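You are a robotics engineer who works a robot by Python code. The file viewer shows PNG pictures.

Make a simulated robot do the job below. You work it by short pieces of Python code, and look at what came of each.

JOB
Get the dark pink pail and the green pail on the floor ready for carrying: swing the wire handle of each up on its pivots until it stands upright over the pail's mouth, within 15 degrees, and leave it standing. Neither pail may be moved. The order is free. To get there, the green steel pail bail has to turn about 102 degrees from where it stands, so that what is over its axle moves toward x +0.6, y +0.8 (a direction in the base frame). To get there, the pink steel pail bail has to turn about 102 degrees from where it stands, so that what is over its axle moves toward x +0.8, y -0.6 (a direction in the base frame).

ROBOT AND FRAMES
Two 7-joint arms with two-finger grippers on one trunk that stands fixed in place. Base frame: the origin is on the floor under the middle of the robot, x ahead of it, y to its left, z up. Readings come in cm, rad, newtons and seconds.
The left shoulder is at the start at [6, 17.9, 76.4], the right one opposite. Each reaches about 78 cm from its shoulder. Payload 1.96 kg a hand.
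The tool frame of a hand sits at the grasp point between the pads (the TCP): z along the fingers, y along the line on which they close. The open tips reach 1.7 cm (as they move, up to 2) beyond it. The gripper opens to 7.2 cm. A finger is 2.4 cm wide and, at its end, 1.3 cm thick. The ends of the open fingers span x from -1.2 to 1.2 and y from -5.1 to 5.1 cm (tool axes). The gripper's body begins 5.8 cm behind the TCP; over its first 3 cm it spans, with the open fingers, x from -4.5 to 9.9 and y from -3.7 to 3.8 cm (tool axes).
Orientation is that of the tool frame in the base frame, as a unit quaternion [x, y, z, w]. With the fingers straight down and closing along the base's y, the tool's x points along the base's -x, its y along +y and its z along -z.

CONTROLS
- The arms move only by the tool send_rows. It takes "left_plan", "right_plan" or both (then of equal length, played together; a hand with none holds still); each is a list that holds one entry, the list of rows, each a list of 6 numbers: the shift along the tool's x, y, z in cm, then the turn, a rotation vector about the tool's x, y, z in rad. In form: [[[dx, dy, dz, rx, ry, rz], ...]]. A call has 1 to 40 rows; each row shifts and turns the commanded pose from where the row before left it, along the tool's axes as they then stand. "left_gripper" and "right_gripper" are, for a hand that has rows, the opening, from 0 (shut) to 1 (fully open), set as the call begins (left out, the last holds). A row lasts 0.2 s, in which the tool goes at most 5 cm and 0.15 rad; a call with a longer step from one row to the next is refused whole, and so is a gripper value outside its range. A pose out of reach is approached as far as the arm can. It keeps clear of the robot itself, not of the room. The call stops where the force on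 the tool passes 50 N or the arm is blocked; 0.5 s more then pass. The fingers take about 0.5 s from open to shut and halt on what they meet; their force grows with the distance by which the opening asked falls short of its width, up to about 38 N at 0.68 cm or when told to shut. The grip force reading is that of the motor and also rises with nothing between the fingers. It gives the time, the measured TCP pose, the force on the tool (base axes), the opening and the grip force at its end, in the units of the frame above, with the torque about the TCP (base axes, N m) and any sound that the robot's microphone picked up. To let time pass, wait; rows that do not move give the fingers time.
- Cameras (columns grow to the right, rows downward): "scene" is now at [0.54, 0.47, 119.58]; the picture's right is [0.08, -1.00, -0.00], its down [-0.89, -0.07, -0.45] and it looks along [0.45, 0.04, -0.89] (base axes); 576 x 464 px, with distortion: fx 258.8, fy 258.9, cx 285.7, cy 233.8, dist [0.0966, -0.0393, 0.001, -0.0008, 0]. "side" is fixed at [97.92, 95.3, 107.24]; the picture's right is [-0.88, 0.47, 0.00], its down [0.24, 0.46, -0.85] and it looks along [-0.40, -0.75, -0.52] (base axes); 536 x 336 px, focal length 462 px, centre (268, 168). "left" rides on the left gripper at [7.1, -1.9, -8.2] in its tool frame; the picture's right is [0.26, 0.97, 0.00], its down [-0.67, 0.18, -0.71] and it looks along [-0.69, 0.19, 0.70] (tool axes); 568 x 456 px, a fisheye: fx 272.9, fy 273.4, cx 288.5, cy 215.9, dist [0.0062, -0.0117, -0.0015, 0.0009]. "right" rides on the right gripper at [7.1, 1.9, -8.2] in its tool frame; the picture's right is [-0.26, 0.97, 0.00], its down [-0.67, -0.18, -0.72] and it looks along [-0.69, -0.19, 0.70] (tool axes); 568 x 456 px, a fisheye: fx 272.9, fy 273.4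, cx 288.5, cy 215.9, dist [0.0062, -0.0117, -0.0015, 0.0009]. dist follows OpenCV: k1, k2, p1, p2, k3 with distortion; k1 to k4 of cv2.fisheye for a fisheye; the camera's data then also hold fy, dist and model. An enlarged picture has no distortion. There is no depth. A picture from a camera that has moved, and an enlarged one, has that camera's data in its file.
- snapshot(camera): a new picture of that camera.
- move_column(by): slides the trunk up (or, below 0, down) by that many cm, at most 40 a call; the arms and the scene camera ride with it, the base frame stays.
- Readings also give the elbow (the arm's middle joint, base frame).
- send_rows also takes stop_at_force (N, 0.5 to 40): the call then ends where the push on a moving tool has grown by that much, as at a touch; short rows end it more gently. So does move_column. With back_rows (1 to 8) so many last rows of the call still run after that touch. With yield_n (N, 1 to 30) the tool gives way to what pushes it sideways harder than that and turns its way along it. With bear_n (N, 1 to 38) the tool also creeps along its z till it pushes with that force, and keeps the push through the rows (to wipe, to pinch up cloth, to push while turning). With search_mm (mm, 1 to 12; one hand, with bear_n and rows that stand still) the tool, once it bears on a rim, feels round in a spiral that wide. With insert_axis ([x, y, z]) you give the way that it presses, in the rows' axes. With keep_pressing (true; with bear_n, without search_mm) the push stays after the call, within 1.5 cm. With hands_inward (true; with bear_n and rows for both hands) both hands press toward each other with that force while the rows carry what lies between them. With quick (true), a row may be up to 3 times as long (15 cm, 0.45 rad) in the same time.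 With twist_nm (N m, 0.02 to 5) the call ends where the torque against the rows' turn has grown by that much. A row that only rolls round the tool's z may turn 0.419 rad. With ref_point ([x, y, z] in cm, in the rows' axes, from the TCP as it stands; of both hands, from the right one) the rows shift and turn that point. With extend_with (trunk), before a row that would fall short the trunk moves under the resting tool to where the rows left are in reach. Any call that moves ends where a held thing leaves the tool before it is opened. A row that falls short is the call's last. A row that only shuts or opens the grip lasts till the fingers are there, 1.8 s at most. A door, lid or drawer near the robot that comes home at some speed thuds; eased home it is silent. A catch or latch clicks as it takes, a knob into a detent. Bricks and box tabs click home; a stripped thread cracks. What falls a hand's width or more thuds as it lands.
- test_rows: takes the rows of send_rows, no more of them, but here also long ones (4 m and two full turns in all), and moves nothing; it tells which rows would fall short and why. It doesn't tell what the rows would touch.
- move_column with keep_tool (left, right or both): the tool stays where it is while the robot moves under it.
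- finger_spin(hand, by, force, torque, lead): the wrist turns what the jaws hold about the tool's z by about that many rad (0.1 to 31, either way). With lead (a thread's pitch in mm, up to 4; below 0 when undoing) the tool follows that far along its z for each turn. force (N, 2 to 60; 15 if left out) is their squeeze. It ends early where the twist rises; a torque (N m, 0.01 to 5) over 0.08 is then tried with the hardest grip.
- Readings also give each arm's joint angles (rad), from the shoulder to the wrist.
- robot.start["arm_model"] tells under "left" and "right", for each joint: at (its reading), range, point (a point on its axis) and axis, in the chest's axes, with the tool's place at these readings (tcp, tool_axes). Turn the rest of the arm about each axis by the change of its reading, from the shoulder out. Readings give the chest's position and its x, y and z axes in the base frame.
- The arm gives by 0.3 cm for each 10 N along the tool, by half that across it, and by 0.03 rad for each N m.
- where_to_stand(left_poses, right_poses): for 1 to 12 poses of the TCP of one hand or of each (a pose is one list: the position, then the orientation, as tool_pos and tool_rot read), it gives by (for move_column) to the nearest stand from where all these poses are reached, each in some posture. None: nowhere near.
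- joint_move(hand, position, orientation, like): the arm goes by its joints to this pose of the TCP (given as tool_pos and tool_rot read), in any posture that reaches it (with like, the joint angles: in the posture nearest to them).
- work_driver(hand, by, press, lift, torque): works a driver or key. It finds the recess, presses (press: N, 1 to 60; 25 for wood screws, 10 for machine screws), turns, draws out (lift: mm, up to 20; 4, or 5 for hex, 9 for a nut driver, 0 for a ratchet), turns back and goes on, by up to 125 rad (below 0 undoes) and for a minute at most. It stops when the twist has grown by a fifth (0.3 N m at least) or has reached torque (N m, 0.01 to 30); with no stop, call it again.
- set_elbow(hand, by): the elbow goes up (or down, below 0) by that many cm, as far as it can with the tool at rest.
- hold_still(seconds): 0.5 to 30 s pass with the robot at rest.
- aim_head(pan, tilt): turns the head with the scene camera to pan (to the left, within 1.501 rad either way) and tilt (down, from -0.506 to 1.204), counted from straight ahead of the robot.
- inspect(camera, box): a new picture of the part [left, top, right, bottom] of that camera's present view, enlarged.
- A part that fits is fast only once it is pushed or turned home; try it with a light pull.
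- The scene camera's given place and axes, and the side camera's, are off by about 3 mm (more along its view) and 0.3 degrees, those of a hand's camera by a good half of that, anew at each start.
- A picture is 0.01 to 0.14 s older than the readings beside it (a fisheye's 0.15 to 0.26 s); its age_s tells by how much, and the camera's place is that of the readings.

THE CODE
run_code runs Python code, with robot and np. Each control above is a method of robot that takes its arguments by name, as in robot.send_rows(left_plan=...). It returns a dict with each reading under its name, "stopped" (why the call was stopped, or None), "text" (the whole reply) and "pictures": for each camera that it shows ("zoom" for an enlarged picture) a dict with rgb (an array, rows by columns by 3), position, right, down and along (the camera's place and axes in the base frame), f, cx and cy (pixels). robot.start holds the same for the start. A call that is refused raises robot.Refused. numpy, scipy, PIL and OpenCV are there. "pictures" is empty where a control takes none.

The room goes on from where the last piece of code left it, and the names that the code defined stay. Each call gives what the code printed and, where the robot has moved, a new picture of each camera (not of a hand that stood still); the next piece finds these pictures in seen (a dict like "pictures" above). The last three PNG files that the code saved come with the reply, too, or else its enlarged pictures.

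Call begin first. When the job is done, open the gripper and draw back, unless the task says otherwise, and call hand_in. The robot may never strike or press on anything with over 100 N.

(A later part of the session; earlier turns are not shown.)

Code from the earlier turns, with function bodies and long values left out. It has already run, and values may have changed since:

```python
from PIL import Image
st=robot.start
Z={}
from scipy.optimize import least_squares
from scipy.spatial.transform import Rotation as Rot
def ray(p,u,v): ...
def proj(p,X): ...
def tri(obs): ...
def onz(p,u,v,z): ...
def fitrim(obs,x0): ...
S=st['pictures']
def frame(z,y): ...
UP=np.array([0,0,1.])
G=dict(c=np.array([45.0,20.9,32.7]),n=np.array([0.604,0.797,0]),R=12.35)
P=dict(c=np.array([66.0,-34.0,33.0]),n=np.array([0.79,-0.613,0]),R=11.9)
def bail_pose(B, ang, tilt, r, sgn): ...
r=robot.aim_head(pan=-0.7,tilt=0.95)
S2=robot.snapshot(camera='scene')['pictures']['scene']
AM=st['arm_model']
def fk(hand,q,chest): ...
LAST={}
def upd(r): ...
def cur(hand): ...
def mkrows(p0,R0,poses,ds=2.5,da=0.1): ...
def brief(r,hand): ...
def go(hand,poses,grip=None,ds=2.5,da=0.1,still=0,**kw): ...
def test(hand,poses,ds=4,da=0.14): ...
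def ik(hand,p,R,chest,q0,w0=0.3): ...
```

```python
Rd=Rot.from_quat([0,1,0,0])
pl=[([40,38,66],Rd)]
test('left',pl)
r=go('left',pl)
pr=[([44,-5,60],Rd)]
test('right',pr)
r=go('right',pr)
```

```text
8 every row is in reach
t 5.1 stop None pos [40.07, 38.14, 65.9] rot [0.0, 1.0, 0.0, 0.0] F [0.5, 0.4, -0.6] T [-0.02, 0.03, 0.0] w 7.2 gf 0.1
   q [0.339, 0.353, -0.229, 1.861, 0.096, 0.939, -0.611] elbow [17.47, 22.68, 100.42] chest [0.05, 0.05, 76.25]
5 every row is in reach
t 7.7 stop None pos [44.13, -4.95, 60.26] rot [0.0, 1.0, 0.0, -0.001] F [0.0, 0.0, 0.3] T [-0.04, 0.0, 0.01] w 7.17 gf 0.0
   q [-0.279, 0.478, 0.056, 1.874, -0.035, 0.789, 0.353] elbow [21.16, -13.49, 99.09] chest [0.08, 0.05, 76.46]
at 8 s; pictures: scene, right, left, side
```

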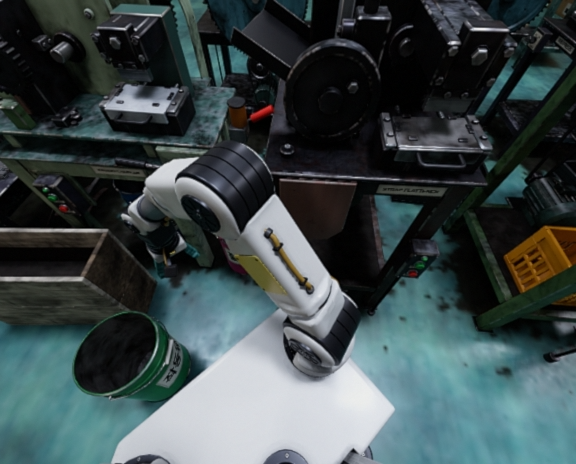

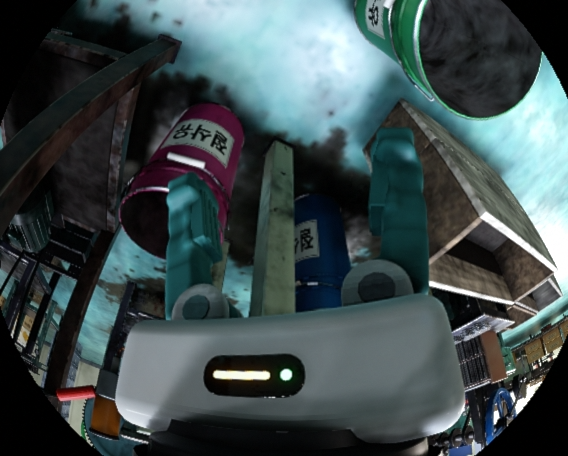

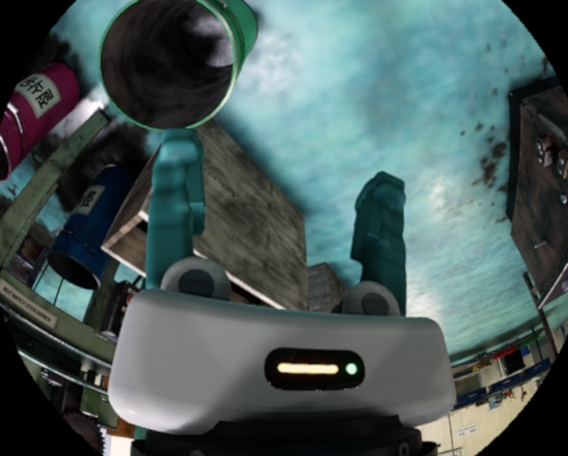

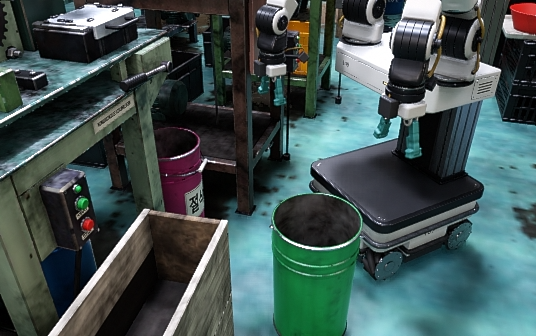

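```python
S3=seen['scene']
for z in (72,74,76,78):
    print(z,[onz(S3,u,v,z) for u,v in ((263,173),(485,183),(267,150),(280,82))])
print('right leg foot',onz(S3,372,312,0))
print('apron bottom at leg',[ (lambda o,d:(o+d*(-31-o[1])/d[1]))(*ray(seen['side'],u,v)) for u,v in ((246,0),(246,15),(248,213))])
A=dict(seen)
Z['rg2']=robot.inspect(camera='right',box=[350,0,550,130])['pictures']['zoom']
Z['lg2']=robot.inspect(camera='left',box=[90,0,270,140])['pictures']['zoom']
Z['sg2']=robot.inspect(camera='scene',box=[65,300,200,410])['pictures']['zoom']
for k in ['rg2','lg2','sg2']: Image.fromarray(Z[k]['rgb']).save(k+'.png')
```

```text
72 [array([ 45.94, -35.39,  72.  ]), array([  5.62, -76.43,  72.  ]), array([ 53.09, -42.33,  72.  ]), array([ 81.7 , -70.83,  72.  ])]
74 [array([ 44.04, -34.12,  74.  ]), array([  5.38, -73.47,  74.  ]), array([ 50.89, -40.77,  74.  ]), array([ 78.32, -68.11,  74.  ])]
76 [array([ 42.14, -32.85,  76.  ]), array([  5.14, -70.52,  76.  ]), array([ 48.7 , -39.22,  76.  ]), array([ 74.95, -65.38,  76.  ])]
78 [array([ 40.24, -31.58,  78.  ]), array([  4.9 , -67.56,  78.  ]), array([ 46.5 , -37.67,  78.  ]), array([ 71.58, -62.65,  78.  ])]
right leg foot [  5.53 -62.12   0.  ]
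apron bottom at leg [array([ 38.55, -31.  ,  78.57]), array([ 38.66, -31.  ,  74.34]), array([ 39.84, -31.  ,   1.92])]
at 8 s; pictures: rg2.png, lg2.png, sg2.png
```

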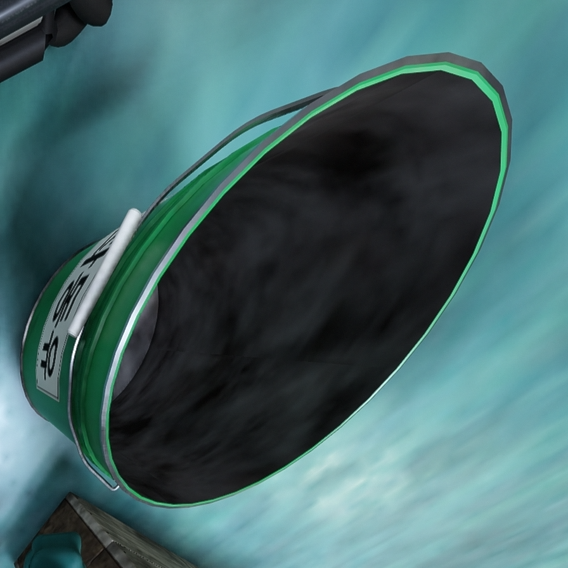

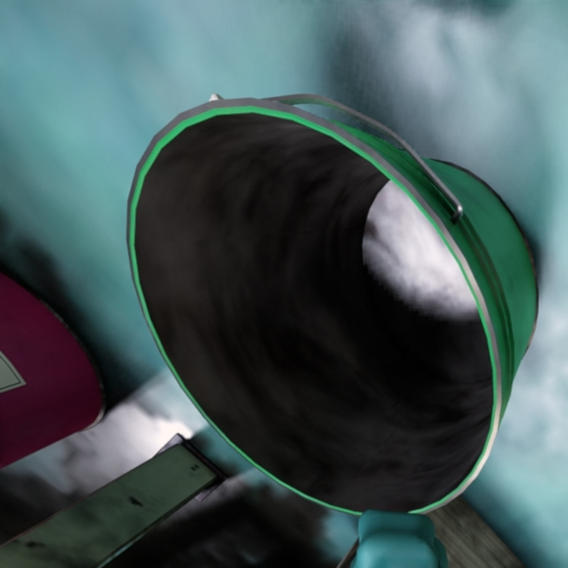

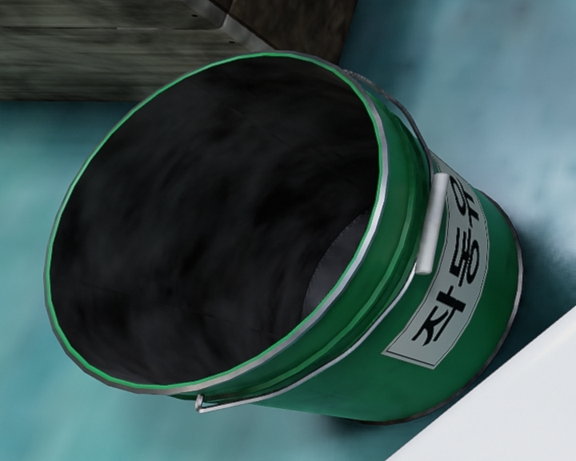

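```python
upd(robot.aim_head(pan=0.15,tilt=1.15))
Ry=bail_pose(G,90,90,20,-1)[1]
Rm_=Rot.from_rotvec([0,0,np.radians(70)])*Rd
pr=[([42,-2,60],Rm_),([40,0,60],Ry)]
test('right',pr)
r=go('right',pr,da=0.14)
r=upd(robot.move_column(by=-10));brief(r,'right');brief(r,'left')
pr=[bail_pose(G,30,50,24,-1),bail_pose(G,5,25,21,-1)]
print([p for p,_ in pr])
test('right',pr)
test('right',pr+[bail_pose(G,-12,8,18,-1),bail_pose(G,-12,8,13.5,-1),bail_pose(G,20,20,13.5,-1),bail_pose(G,55,50,13.5,-1),bail_pose(G,90,75,13.5,-1)])
```

```text
19 every row is in reach
t 13.5 stop None pos [40.05, -0.02, 59.75] rot [0.948, -0.318, 0.003, 0.002] F [0.7, 1.0, 1.3] T [0.0, 0.02, -0.01] w 7.17 gf 0.1
   q [0.033, 0.508, 0.595, 1.963, -0.405, 0.784, -1.7] elbow [21.38, -16.43, 98.49] chest [0.08, 0.06, 76.46]
t 15.2 stop None pos [39.98, -0.12, 49.8] rot [0.947, -0.32, 0.002, 0.001] F [-0.6, -0.1, -0.5] T [-0.01, -0.01, 0.01] w 7.17 gf 0.0
   q [0.037, 0.51, 0.599, 1.962, -0.407, 0.787, -1.695] elbow [21.87, -16.72, 88.62] chest [0.12, 0.05, 66.37]
t 15.2 stop None pos [40.13, 38.21, 56.0] rot [0.0, 1.0, 0.0, 0.0] F [0.2, 0.5, -0.4] T [0.01, -0.01, 0.01] w 7.2 gf 0.0
   q [0.333, 0.351, -0.236, 1.861, 0.098, 0.941, -0.613] elbow [17.73, 22.71, 90.55] chest [0.12, 0.05, 66.37]
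[array([32.45,  4.33, 44.7 ]), array([32.36,  4.23, 34.53])]
9 every row is in reach
24 every row is in reach
at 15 s; pictures: scene, right, left, side
```

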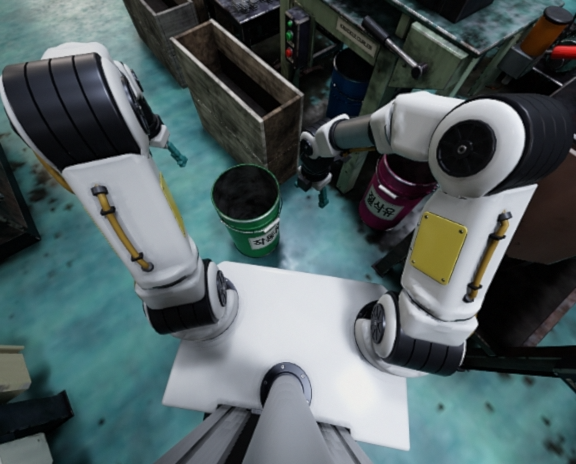

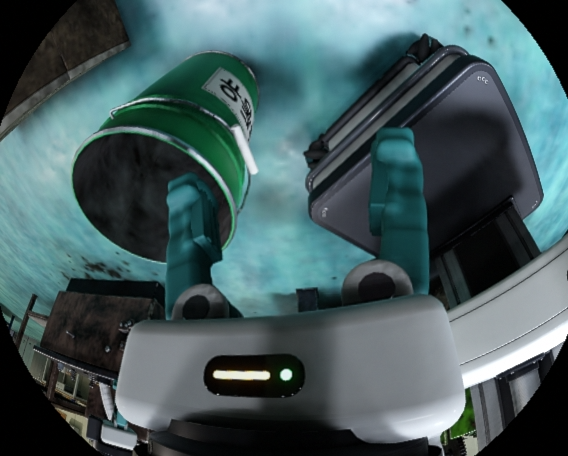

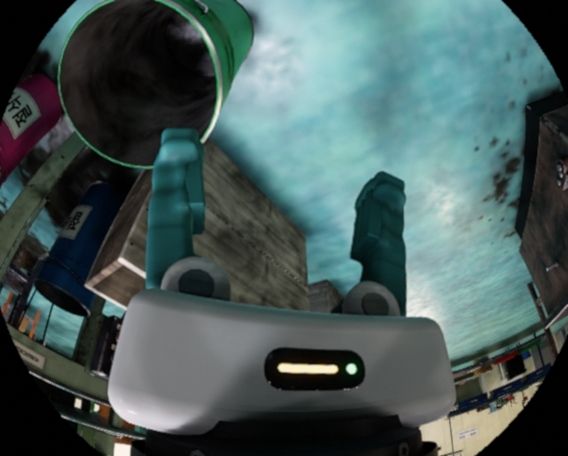

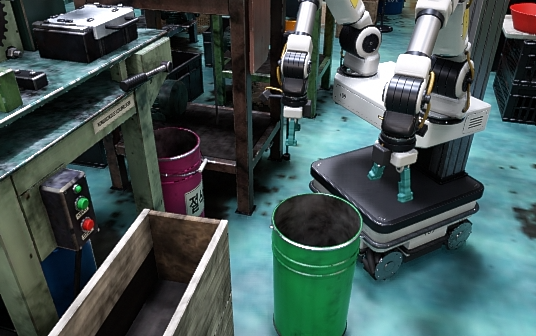

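```python
Z['g1']=robot.inspect(camera='right',box=[85,70,285,230])['pictures']['zoom']
r=go('right',[bail_pose(G,30,50,24,-1),bail_pose(G,5,25,21,-1)],ds=2,da=0.08,still=2)
Z['g2']=robot.inspect(camera='right',box=[130,20,400,260])['pictures']['zoom']
for k in ['g1','g2']: Image.fromarray(Z[k]['rgb']).save(k+'.png')
```

```text
t 18.7 stop None pos [32.29, 4.23, 34.46] rot [0.798, -0.267, 0.171, -0.513] F [-0.1, 0.0, 0.1] T [0.0, -0.01, 0.0] w 7.17 gf 0.1
   q [-0.218, 1.234, 0.162, 2.311, -0.515, -1.395, -1.93] elbow [31.86, -12.02, 72.38] chest [0.19, 0.0, 66.43]
at 19 s; pictures: scene, right, side, g1.png, g2.png
```

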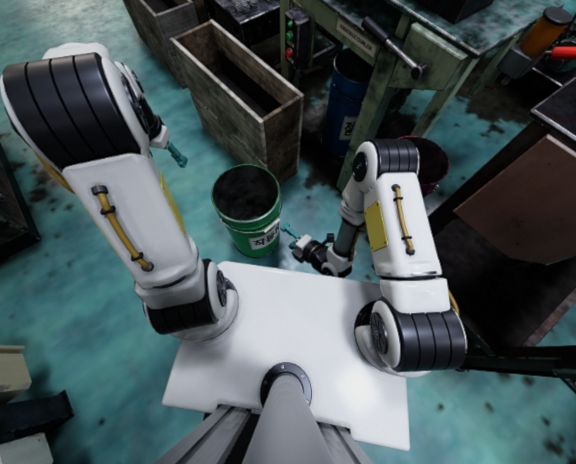

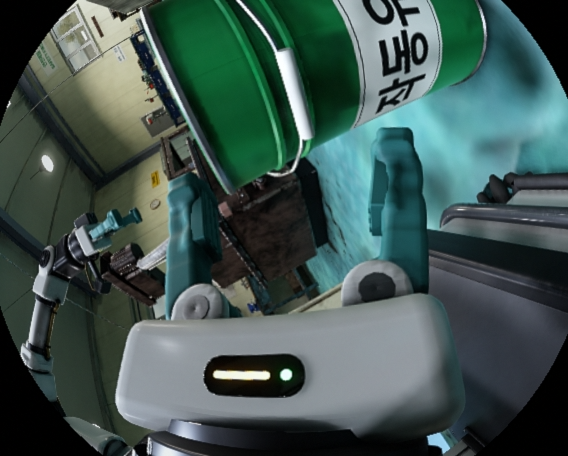

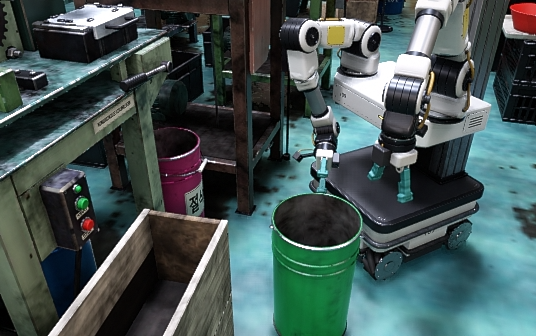

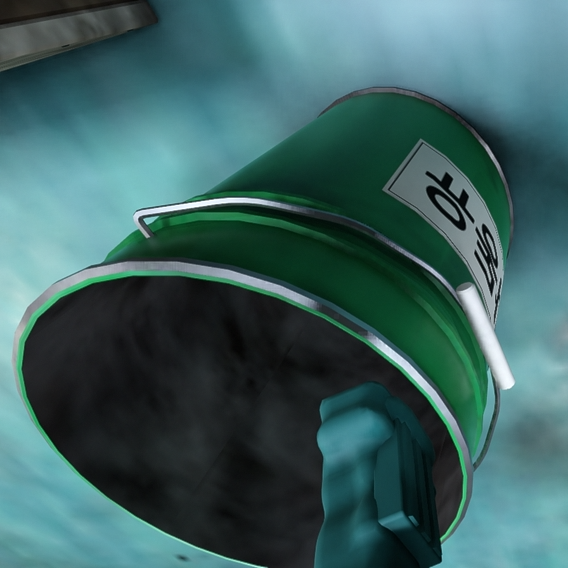

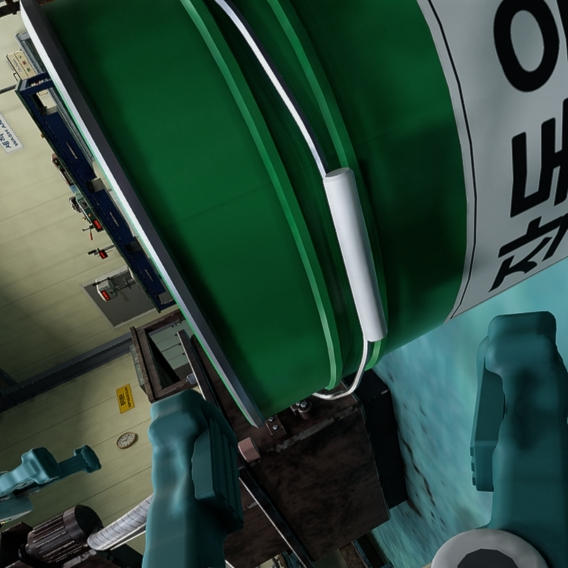

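```python
gB=tri([(Z['g1'],464,288),(Z['g2'],337,174),(Z['rg'],341,186),(Z['rg2'],74,333)]);print('B',gB)
gA=tri([(Z['g1'],507,385),(Z['g2'],377,337),(Z['lg'],166,118),(Z['rg2'],135,213)]);print('A',gA)
pF=tri([(Z['g1'],138,216),(Z['rg'],320,436),(Z['rg2'],116,488)]);print('far corner',pF)
pN=tri([(Z['lg2'],461,210),(Z['sg2'],198,410),(Z['sg'],168,290)]);print('near corner',pN)
print('far pin',tri([(Z['g1'],149,235),(Z['rg'],334,429)]))
print('near pin',tri([(Z['lg2'],455,221),(Z['sg2'],201,397)]))
rim=fitrim([(Z['g1'],[(20,360),(130,274),(250,292),(360,344),(440,420),(467,490),(100,495),(200,555),(50,302)]),
(Z['lg2'],[(250,109),(135,230),(170,370),(280,485),(400,514),(494,400),(440,225),(340,140)]),
(Z['rg2'],[(440,67),(505,150),(400,370),(200,503),(110,430),(160,275),(280,142)]),
(Z['lg'],[(270,143),(414,280),(200,528),(62,380),(140,208),(340,460),(100,493),(380,190)])],[45,21,37,11]);print(rim)
m=(gA[0]+gB[0])/2;c=(pF[0]+pN[0])/2
print('grip mid',m,'len',np.linalg.norm(gA[0]-gB[0]),'dir',(gB[0]-gA[0])/np.linalg.norm(gA[0]-gB[0]))
print('axle mid',c,'dir',(pF[0]-pN[0])/np.linalg.norm(pF[0]-pN[0]),np.linalg.norm(pF[0]-pN[0]),'R',np.linalg.norm(m-c),'ang',np.degrees(np.arcsin((m-c)[2]/np.linalg.norm(m-c))))
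print('grip dia', 28/Z['g2']['f']*((gB[0]-Z['g2']['position'])@Z['g2']['along']))
# silhouette radius of wall in g2
def rad_sil(p,u,v,c):
    o,d=ray(p,u,v);t=((c[:2]-o[:2])@d[:2])/(d[:2]@d[:2]);X=o+t*d;return np.linalg.norm(X[:2]-c[:2]).round(2),X[2].round(1)
for uv in ((258,428),(290,407),(335,387),(355,373),(376,367),(420,339)):print(uv,rad_sil(Z['g2'],*uv,rim[0][:3]))
```

```text
B (array([40.5 ,  9.48, 29.55]), array([0.28, 0.25, 0.29, 0.24]))
A (array([35.09, 13.3 , 29.61]), array([0.16, 0.06, 0.3 , 0.36]))
far corner (array([54.4 , 14.1 , 32.32]), array([0.36, 0.24, 0.13]))
near corner (array([35.85, 28.15, 32.57]), array([0.13, 0.12, 0.13]))
far pin (array([52.96, 12.26, 35.1 ]), array([0.06, 0.06]))
near pin (array([36.51, 27.8 , 32.65]), array([0.07, 0.07]))
(array([45.22, 20.92, 37.26, 10.82]), array([-0.08,  0.15, -0.02, -0.1 , -0.09,  0.12, -0.26,  0.13,  0.08, -0.09, -0.3 ,  0.09,  0.26,  0.05,  0.07,  0.3 , -0.09,  0.27,  0.28,  0.3 ,
       -0.29, -0.34,  0.14,  0.07, -0.04, -0.34, -0.15,  0.19,  0.08, -0.36,  0.28, -0.31]))
grip mid [37.79 11.39 29.58] len 6.628231564185139 dir [ 0.82 -0.58 -0.01]
axle mid [45.12 21.13 32.45] dir [ 0.8  -0.6  -0.01] 23.26840682221303 R 12.520321050640556 ang -13.221304896329968
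grip dia 1.0672559578330862
(258, 428) (np.float64(11.2), np.float64(36.9))
(290, 407) (np.float64(10.91), np.float64(34.4))
(335, 387) (np.float64(11.06), np.float64(31.1))
(355, 373) (np.float64(10.82), np.float64(29.4))
(376, 367) (np.float64(11.1), np.float64(27.9))
(420, 339) (np.float64(10.74), np.float64(24.1))
at 19 s; pictures: none, as the robot has not moved
```

```python
G=dict(c=np.array([45.17,21.02,32.45]),n=np.array([0.595,0.804,0]),R=12.47,rr=11.2,zr=37.3,sgn=-1,a0=-13.2)
def hand_pose(B,ang,tilt,depth,s=2.7,yaw=14,off=0.0):
    # depth: how far the finger tips reach past the grip axis (along tool z) ; off: shift of TCP along the lifting normal
    a=np.radians(ang);t=np.radians(tilt);n=B['n']/np.linalg.norm(B['n'])
    g=B['c']+B['R']*(-n*np.cos(a)+UP*np.sin(a))
    z=n*np.cos(t)-UP*np.sin(t);u=n*np.sin(t)+UP*np.cos(t);y=B['sgn']*u;x=np.cross(y,z)
    ya=np.radians(yaw);z2=z*np.cos(ya)-x*np.sin(ya)
    return g+s*x+off*u+z2*(depth-TIP),frame(z2,y)
TIP=2.0
def clear(B,p,R,w):
    pts=np.array([[x,sy*y,z] for x in np.linspace(-1.2,1.2,7) for sy in(-1,1) for y in np.linspace(w/2,w/2+1.3,6) for z in (TIP,TIP-0.5,TIP-1,TIP-2,TIP-4)])
    X=p+R.apply(pts);dr=np.linalg.norm(X[:,:2]-B['c'][:2],axis=1)-B['rr'];dz=X[:,2]-B['zr']
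    d=np.where((dr>0)&(dz>0),np.hypot(dr,dz),np.maximum(dr,dz));return d.min()
def maxdepth(B,ang,tilt,w,margin,**k):
    for d in np.arange(1.5,-1,-0.02):
        if clear(B,*hand_pose(B,ang,tilt,d,**k),w)>=margin:return round(d,2)
for ang in (-13,-8,0,5,10,15,20,25,30,35,40,45):
    print(ang,[(t,maxdepth(G,ang,t,2.0,0.0,off=0.45)) for t in (0,3,8,15,22,30)])
p,R_=hand_pose(G,-13.2,3,-4);print(p)
test('right',[(p,R_),hand_pose(G,-13.2,3,0.8)])
r=go('right',[(p,R_)],grip=2.0/7.2,ds=1.5,da=0.06,still=2)
Z['g3']=robot.inspect(camera='right',box=[200,40,400,240])['pictures']['zoom']
Z['gs3']=robot.inspect(camera='scene',box=[240,195,330,275])['pictures']['zoom']
```

```text
-13 [(0, np.float64(1.24)), (3, np.float64(1.1)), (8, np.float64(0.88)), (15, np.float64(0.56)), (22, np.float64(0.26)), (30, np.float64(-0.12))]
-8 [(0, np.float64(1.42)), (3, np.float64(1.28)), (8, np.float64(1.06)), (15, np.float64(0.76)), (22, np.float64(0.46)), (30, np.float64(0.1))]
0 [(0, np.float64(1.5)), (3, np.float64(1.4)), (8, np.float64(1.18)), (15, np.float64(0.88)), (22, np.float64(0.58)), (30, np.float64(0.24))]
5 [(0, np.float64(1.5)), (3, np.float64(1.36)), (8, np.float64(1.14)), (15, np.float64(0.84)), (22, np.float64(0.54)), (30, np.float64(0.18))]
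10 [(0, np.float64(1.36)), (3, np.float64(1.22)), (8, np.float64(1.0)), (15, np.float64(0.7)), (22, np.float64(0.38)), (30, np.float64(0.02))]
15 [(0, np.float64(1.14)), (3, np.float64(1.06)), (8, np.float64(0.92)), (15, np.float64(0.72)), (22, np.float64(0.46)), (30, np.float64(0.2))]
20 [(0, np.float64(0.82)), (3, np.float64(0.84)), (8, np.float64(0.9)), (15, np.float64(0.98)), (22, np.float64(1.1)), (30, np.float64(1.08))]
25 [(0, np.float64(0.4)), (3, np.float64(0.44)), (8, np.float64(0.48)), (15, np.float64(0.56)), (22, np.float64(0.66)), (30, np.float64(0.78))]
30 [(0, np.float64(-0.08)), (3, np.float64(-0.0)), (8, np.float64(0.14)), (15, np.float64(0.28)), (22, np.float64(0.44)), (30, np.float64(0.64))]
35 [(0, np.float64(1.5)), (3, np.float64(1.5)), (8, np.float64(1.5)), (15, np.float64(1.5)), (22, np.float64(1.3)), (30, np.float64(1.14))]
40 [(0, np.float64(1.5)), (3, np.float64(1.5)), (8, np.float64(1.5)), (15, np.float64(1.5)), (22, np.float64(1.5)), (30, np.float64(1.5))]
45 [(0, np.float64(1.5)), (3, np.float64(1.5)), (8, np.float64(1.5)), (15, np.float64(1.5)), (22, np.float64(1.5)), (30, np.float64(1.5))]
[37.83  4.12 29.91]
6 every row is in reach
t 20.8 stop None pos [37.83, 4.06, 29.99] rot [0.71, -0.145, 0.131, -0.676] F [-0.1, 0.9, 1.4] T [-0.02, -0.01, 0.0] w 1.95 gf 0.0
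   q [-0.173, 1.592, 0.007, 1.717, -1.005, -1.606, -1.705] elbow [32.58, -13.22, 62.58] chest [0.21, -0.01, 66.43]
at 21 s; pictures: scene, right, side, 064_zoom.png, 065_zoom.png
```

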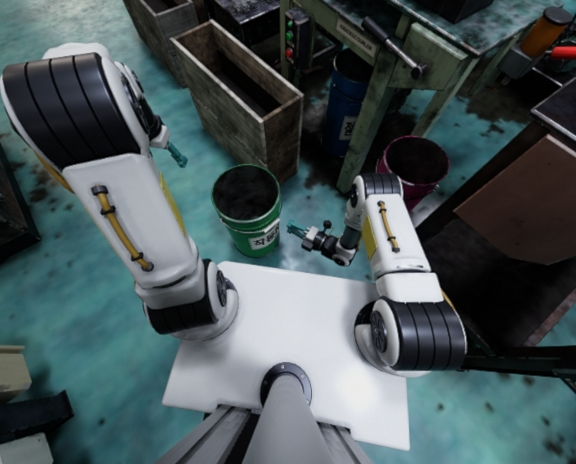

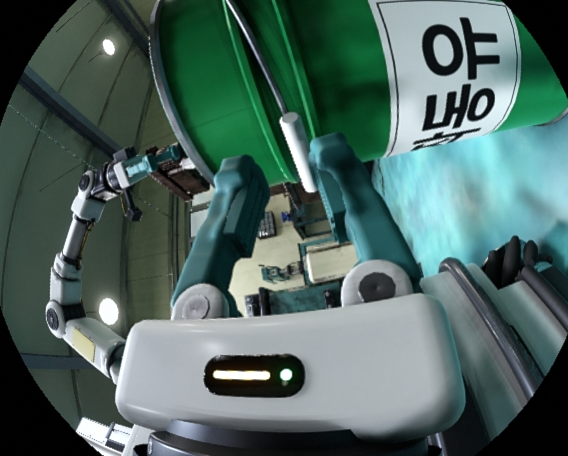

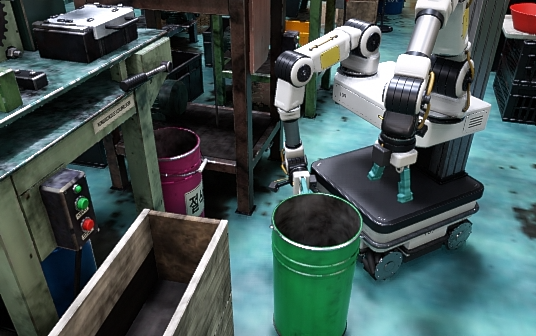

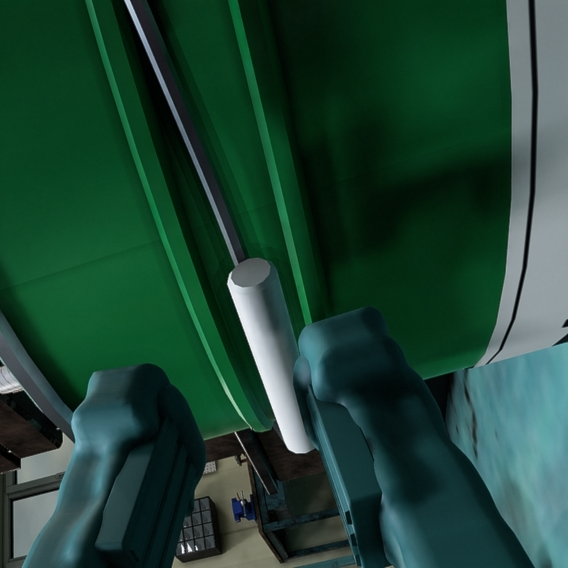

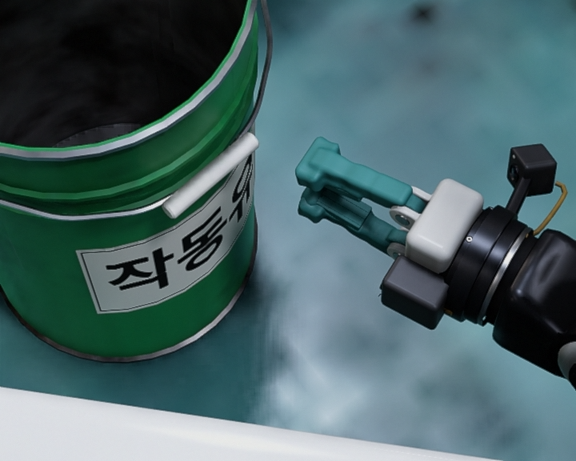

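```python
from PIL import ImageDraw
def overlay(p,B,ang,name,hand='right',fingers=True,scale=1.5):
    im=Image.fromarray(p['rgb']);im=im.resize((int(im.width*scale),int(im.height*scale)),Image.LANCZOS);d=ImageDraw.Draw(im)
    def line(X,col):
        X=np.array(X);ok=((X-p['position'])@p['along'])>0.5
        U=(proj(p,X))*scale
        for i in range(len(X)-1):
            if ok[i] and ok[i+1]: d.line([tuple(U[i]),tuple(U[i+1])],fill=col,width=1)
    n=B['n']/np.linalg.norm(B['n']);ax=np.cross(n,UP);ph=np.linspace(0,2*np.pi,90)
    line([np.r_[B['c'][:2]+B['rr']*np.array([np.cos(t),np.sin(t)]),B['zr']] for t in ph],'yellow')
    a=np.radians(ang);e=-n*np.cos(a)+UP*np.sin(a);g=B['c']+B['R']*e;hl=B.get('hl',3.31)
    line([g-hl*ax,g+hl*ax],'red')
    for s in(-hl,hl): line([g+s*ax+0.55*(n*np.cos(t)+UP*np.sin(t)) for t in ph],'red')
    line([B['c']+B.get('A',11.63)*np.cos(t)*ax+B['R']*np.sin(t)*e for t in ph/2],'orange')
    if fingers:
        P0,R0=cur(hand);w=LAST[hand+'_gripper_width']
        for sy in(-1,1):
            line(P0+R0.apply([[1.2,sy*w/2,-2],[1.2,sy*w/2,TIP],[-1.2,sy*w/2,TIP],[-1.2,sy*w/2,-2]]),'white')
            line(P0+R0.apply([[1.2,sy*w/2,TIP],[1.2,sy*(w/2+1.3),TIP],[-1.2,sy*(w/2+1.3),TIP],[-1.2,sy*w/2,TIP]]),'magenta')
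    im.save(name)
overlay(Z['g3'],G,-13.2,'o1.png');overlay(Z['gs3'],G,-13.2,'o2.png')
print(tri([(Z['g1'],464,288),(Z['g2'],337,174),(Z['g3'],250,272)]))
print(tri([(Z['g1'],507,385),(Z['g2'],377,337),(Z['g3'],302,443)]))
```

```text
(array([40.72,  9.37, 29.38]), array([0.07, 0.11, 0.1 ]))
(array([35.12, 13.53, 29.4 ]), array([0.06, 0.08, 0.04]))
at 21 s; pictures: o1.png, o2.png
```

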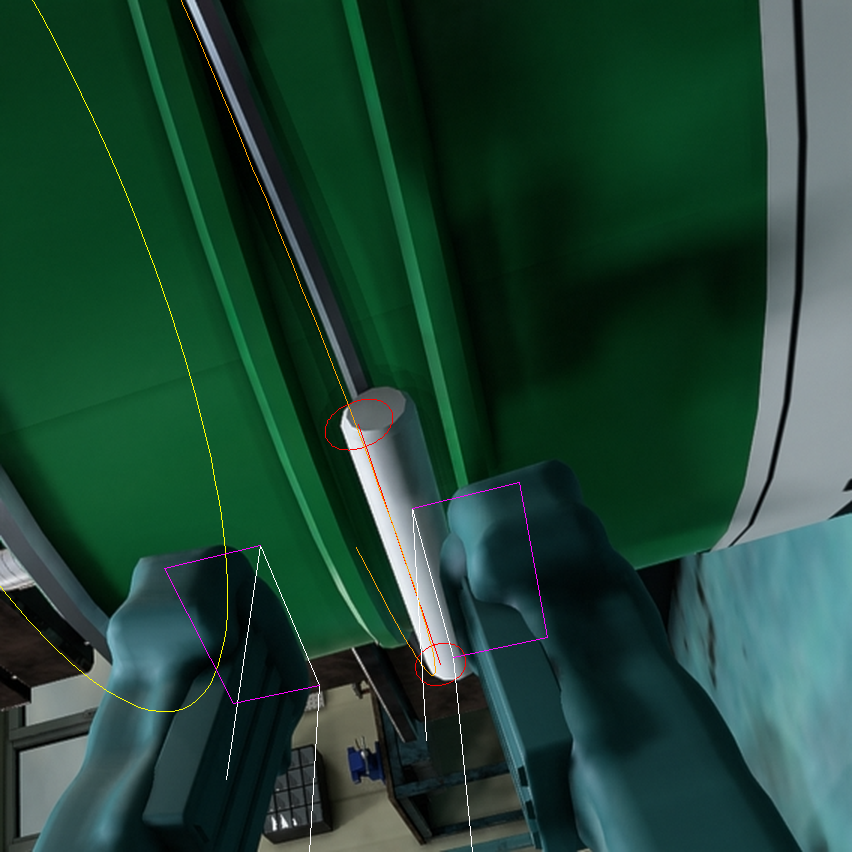

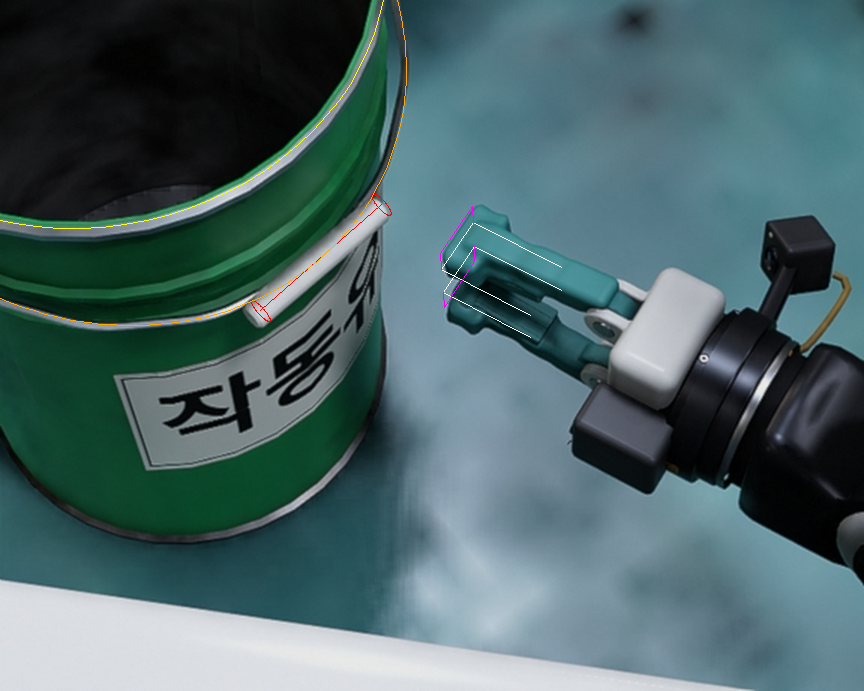

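```python
G.update(c=np.array([45.17,21.02,32.3]),R=12.32,zr=37.1,hl=3.48)
r=go('right',[hand_pose(G,-13.1,3,-1.0)],ds=0.8,still=1,stop_at_force=4)
r=go('right',[hand_pose(G,-13.1,3,0.65)],ds=0.2,still=2,stop_at_force=3)
print(hand_pose(G,-13.1,3,0.65)[0])
def looks(B,ang,box=[200,60,400,240],sbox=[235,185,305,255]):
    a=robot.inspect(camera='right',box=box)['pictures']['zoom'];b=robot.inspect(camera='scene',box=sbox)['pictures']['zoom']
    overlay(a,B,ang,'o1.png',scale=1.25);overlay(b,B,ang,'o2.png',scale=1.25);return a,b
g4,gs4=looks(G,-13.1)
```

```text
t 22.5 stop None pos [39.17, 7.0, 29.61] rot [0.711, -0.145, 0.131, -0.676] F [-0.6, 0.3, -0.6] T [-0.01, -0.02, 0.02] w 1.95 gf 0.0
   q [-0.211, 1.604, 0.056, 1.646, -0.96, -1.538, -1.679] elbow [32.22, -12.11, 62.04] chest [0.21, 0.0, 66.43]
t 24.9 stop None pos [39.57, 8.63, 29.72] rot [0.711, -0.149, 0.128, -0.675] F [-0.2, -0.6, 0.7] T [-0.03, 0.02, -0.01] w 1.95 gf 0.1
   q [-0.232, 1.6, 0.079, 1.623, -0.937, -1.501, -1.669] elbow [32.08, -11.2, 62.01] chest [0.21, 0.0, 66.43]
[39.69  8.52 29.58]
at 25 s; pictures: scene, right, side, o1.png, o2.png
```

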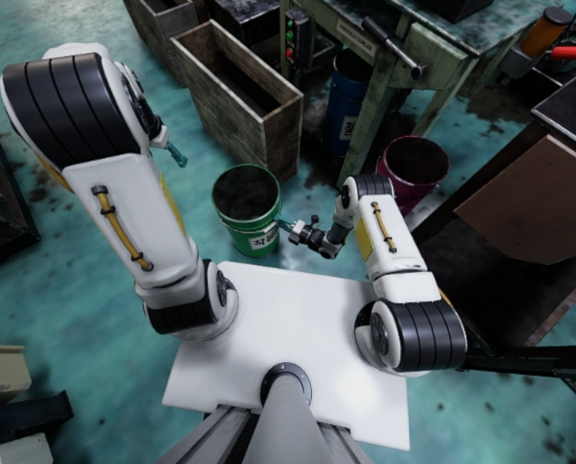

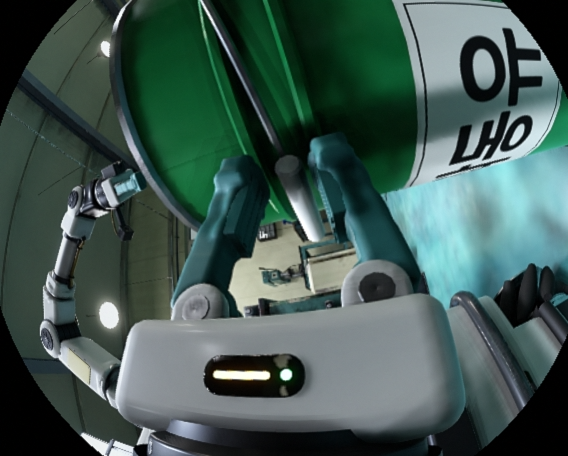

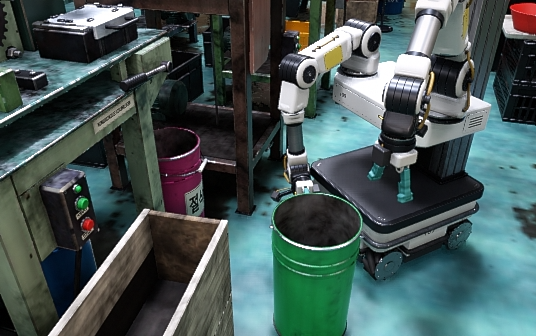

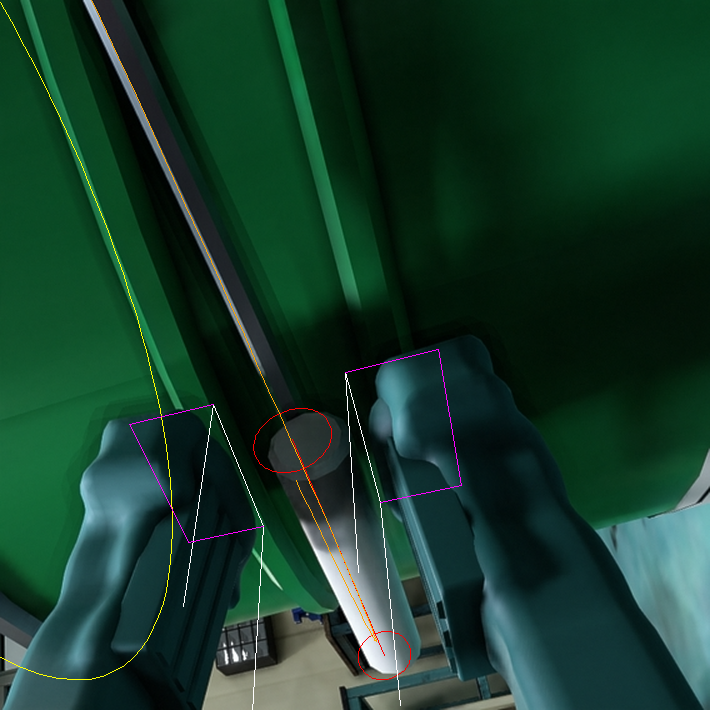

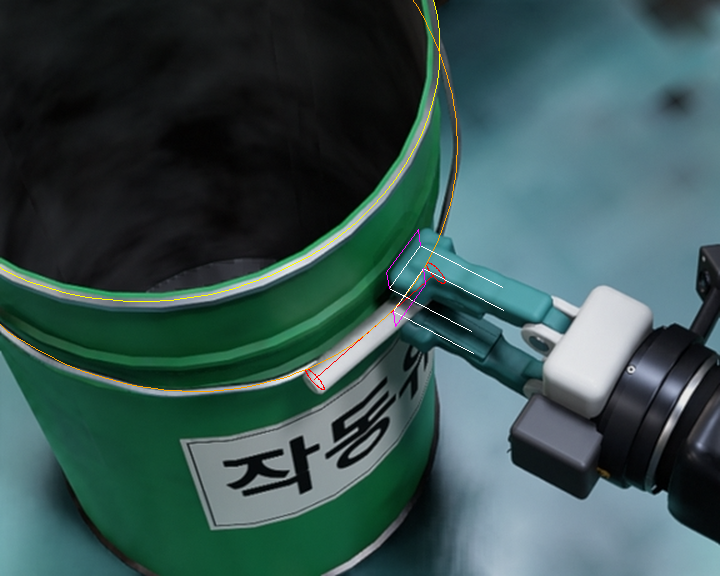

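```python
r=go('right',[hand_pose(G,a,3,0.7,off=0.5) for a in np.arange(-13,5.1,2)],ds=0.6,still=3,stop_at_force=4)
print(hand_pose(G,5,3,0.7,off=0.5)[0])
g5,gs5=looks(G,5)
```

```text
t 27.7 stop None pos [39.75, 8.26, 33.8] rot [0.709, -0.147, 0.13, -0.678] F [-0.3, 0.3, -0.2] T [-0.01, -0.02, 0.02] w 1.95 gf 0.2
   q [-0.222, 1.456, 0.079, 1.78, -0.939, -1.518, -1.679] elbow [32.57, -11.6, 66.08] chest [0.21, 0.0, 66.43]
[39.56  8.37 33.94]
at 28 s; pictures: scene, right, side, o1.png, o2.png
```

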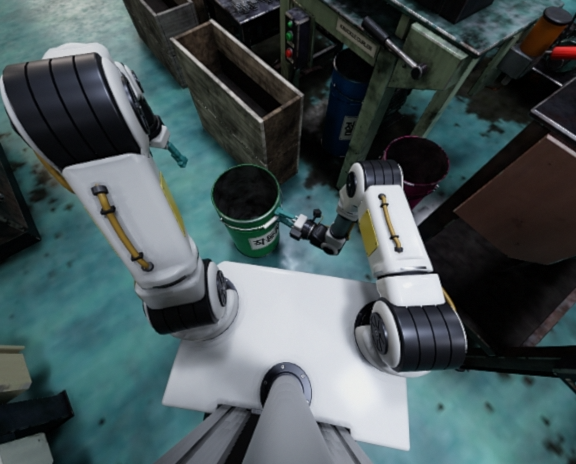

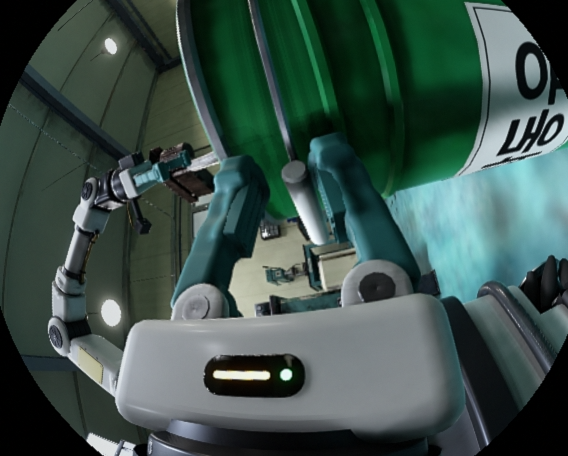

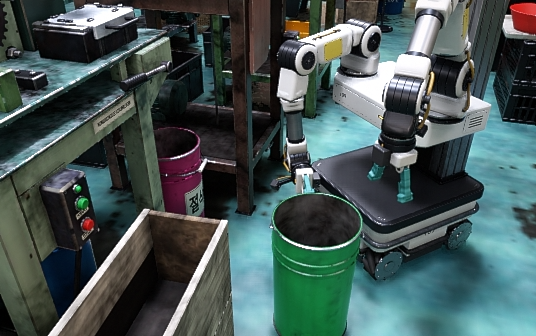

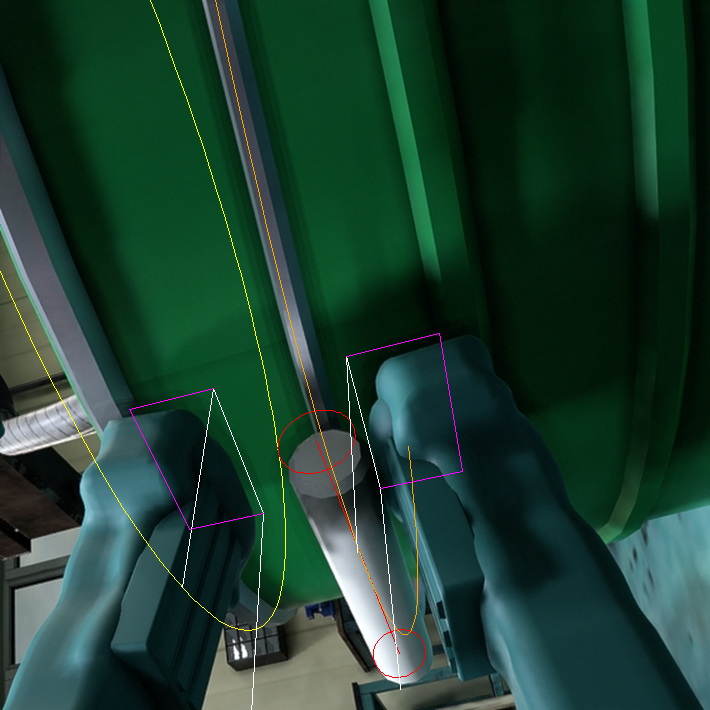

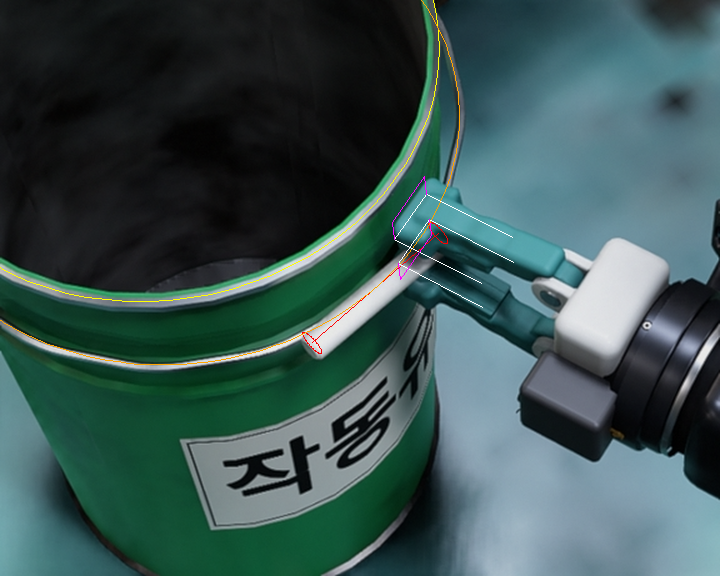

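```python
for ang in (5,10,13,16,19,22,25,28,31,34,37,40):
    print(ang,[(t,float(maxdepth(G,ang,t,2.1,0.0,off=0.5))) for t in (3,8,15,22,30,38,45)])
def camtcp(p,hand='right'):
    P0,R0=cur(hand);return p['position']-R0.apply([7.1,1.9,-8.2])
print(camtcp(g5),camtcp(seen['right']),cur('right')[0])
path=[(7,3,.7),(10,3,.65),(13,5,.6),(15,8,.55),(17,12,.55),(19,18,.55),(21,24,.55)]
r=go('right',[hand_pose(G,a,t,d,off=0.5) for a,t,d in path],ds=0.4,da=0.03,still=3,stop_at_force=3)
print(hand_pose(G,*path[-1],off=0.5)[0])
g6,gs6=looks(G,21)
```

```text
5 [(3, 1.2), (8, 0.98), (15, 0.66), (22, 0.34), (30, -0.04), (38, -0.46), (45, -0.88)]
10 [(3, 1.08), (8, 0.88), (15, 0.52), (22, 0.2), (30, -0.2), (38, -0.6), (45, -0.96)]
13 [(3, 0.98), (8, 0.82), (15, 0.58), (22, 0.28), (30, -0.04), (38, -0.34), (45, -0.64)]
16 [(3, 0.96), (8, 0.76), (15, 0.56), (22, 0.4), (30, 0.12), (38, -0.1), (45, -0.3)]
19 [(3, 0.78), (8, 0.84), (15, 0.92), (22, 1.02), (30, 0.84), (38, 0.42), (45, 0.14)]
22 [(3, 0.56), (8, 0.6), (15, 0.68), (22, 0.78), (30, 0.92), (38, 1.08), (45, 1.02)]
25 [(3, 0.3), (8, 0.36), (15, 0.44), (22, 0.52), (30, 0.62), (38, 0.76), (45, 0.9)]
28 [(3, 0.06), (8, 0.14), (15, 0.28), (22, 0.4), (30, 0.48), (38, 0.6), (45, 0.66)]
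31 [(3, -0.22), (8, -0.1), (15, 0.1), (22, 0.28), (30, 0.5), (38, 0.68), (45, 0.84)]
34 [(3, 1.5), (8, 1.5), (15, 0.9), (22, 0.72), (30, 0.7), (38, 0.74), (45, 0.96)]
37 [(3, 1.5), (8, 1.5), (15, 1.5), (22, 1.5), (30, 1.5), (38, 1.5), (45, 1.5)]
40 [(3, 1.5), (8, 1.5), (15, 1.5), (22, 1.5), (30, 1.5), (38, 1.5), (45, 1.5)]
[39.55  8.31 33.7 ] [39.55  8.31 33.7 ] [39.75  8.26 33.8 ]
t 32.3 stop None pos [39.89, 9.1, 37.78] rot [0.812, -0.195, 0.073, -0.546] F [0.2, -0.4, -0.3] T [-0.04, -0.01, -0.07] w 1.95 gf 0.1
   q [-0.283, 1.063, 0.082, 2.053, -0.866, -1.094, -1.497] elbow [30.15, -10.73, 76.36] chest [0.16, 0.1, 66.21]
[40.14  9.09 37.74]
at 32 s; pictures: scene, right, side, o1.png, o2.png
```

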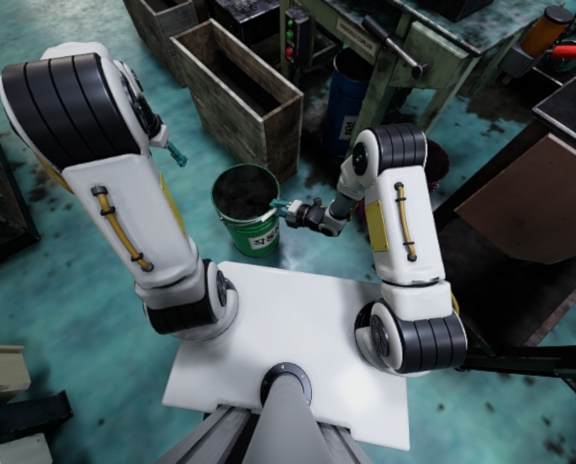

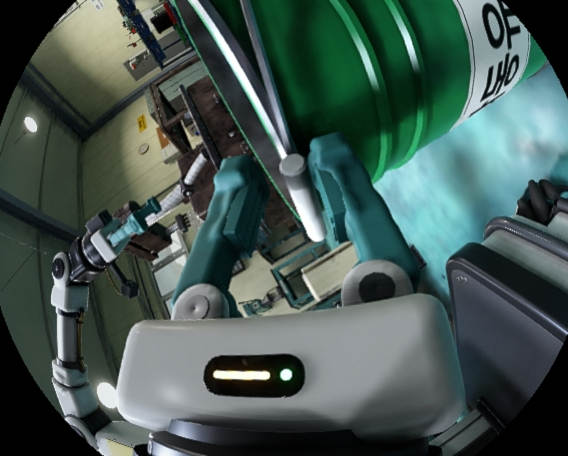

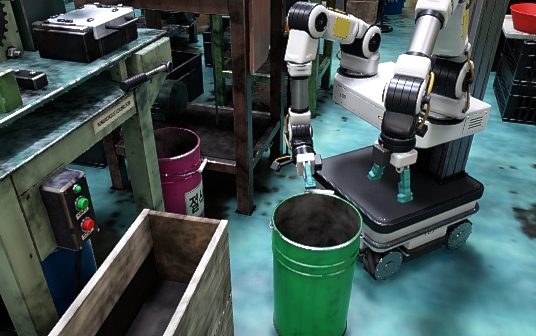

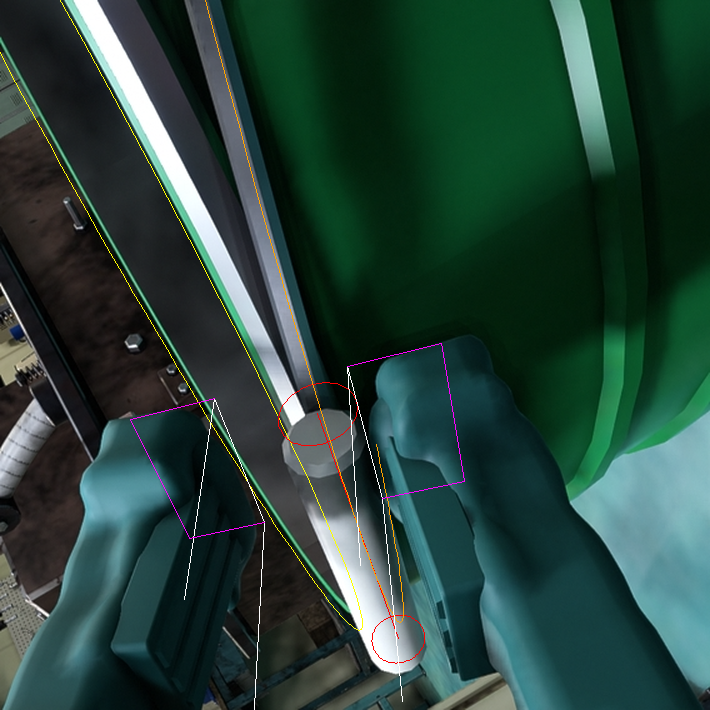

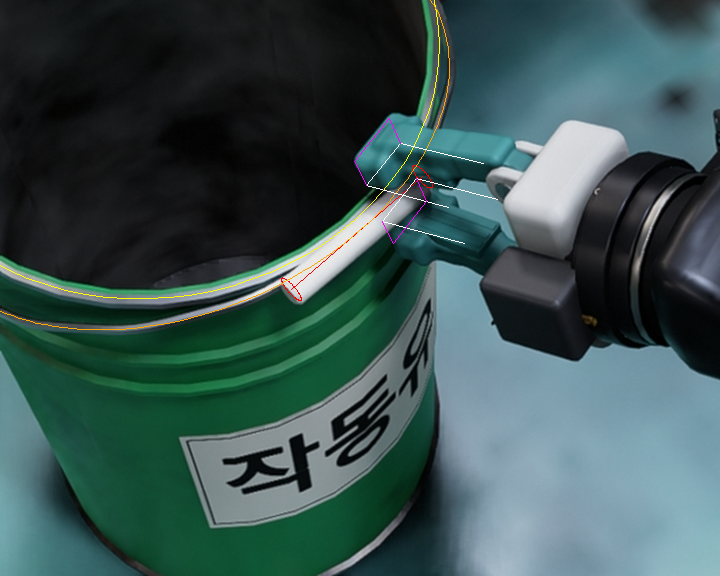

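```python
_cur0=cur
def sync(hand='right'):
    p=robot.snapshot(camera=hand)['pictures'][hand]
    R0=Rot.from_quat(LAST[hand+'_tool_rot'])
    LAST[hand+'_tool_pos']=p['position']-R0.apply([7.1,1.9 if hand=='right' else -1.9,-8.2]);return LAST[hand+'_tool_pos']
print(sync())
path=[(23,29,.5),(25,34,.45),(28,39,.4),(31,42,.45),(34,44,.5),(37,45,.7),(40,46,1.1),(44,47,1.4)]
r=go('right',[hand_pose(G,a,t,d,off=0.5) for a,t,d in path],ds=0.4,da=0.03,still=3,stop_at_force=3)
print(hand_pose(G,*path[-1],off=0.5)[0],sync())
g7,gs7=looks(G,44,sbox=[225,170,305,250])
```

```text
[39.75  9.19 37.7 ]
t 37.1 stop None pos [42.37, 12.0, 41.64] rot [0.891, -0.248, 0.006, -0.379] F [0.0, -1.0, 0.1] T [0.0, 0.02, 0.0] w 1.95 gf 0.1
   q [-0.356, 0.798, 0.141, 1.957, -1.246, -0.489, -0.831] elbow [26.3, -9.9, 82.64] chest [0.16, 0.11, 66.21]
[42.17 12.18 41.62] [42.3  12.04 41.58]
at 37 s; pictures: scene, right, side, o1.png, o2.png
```

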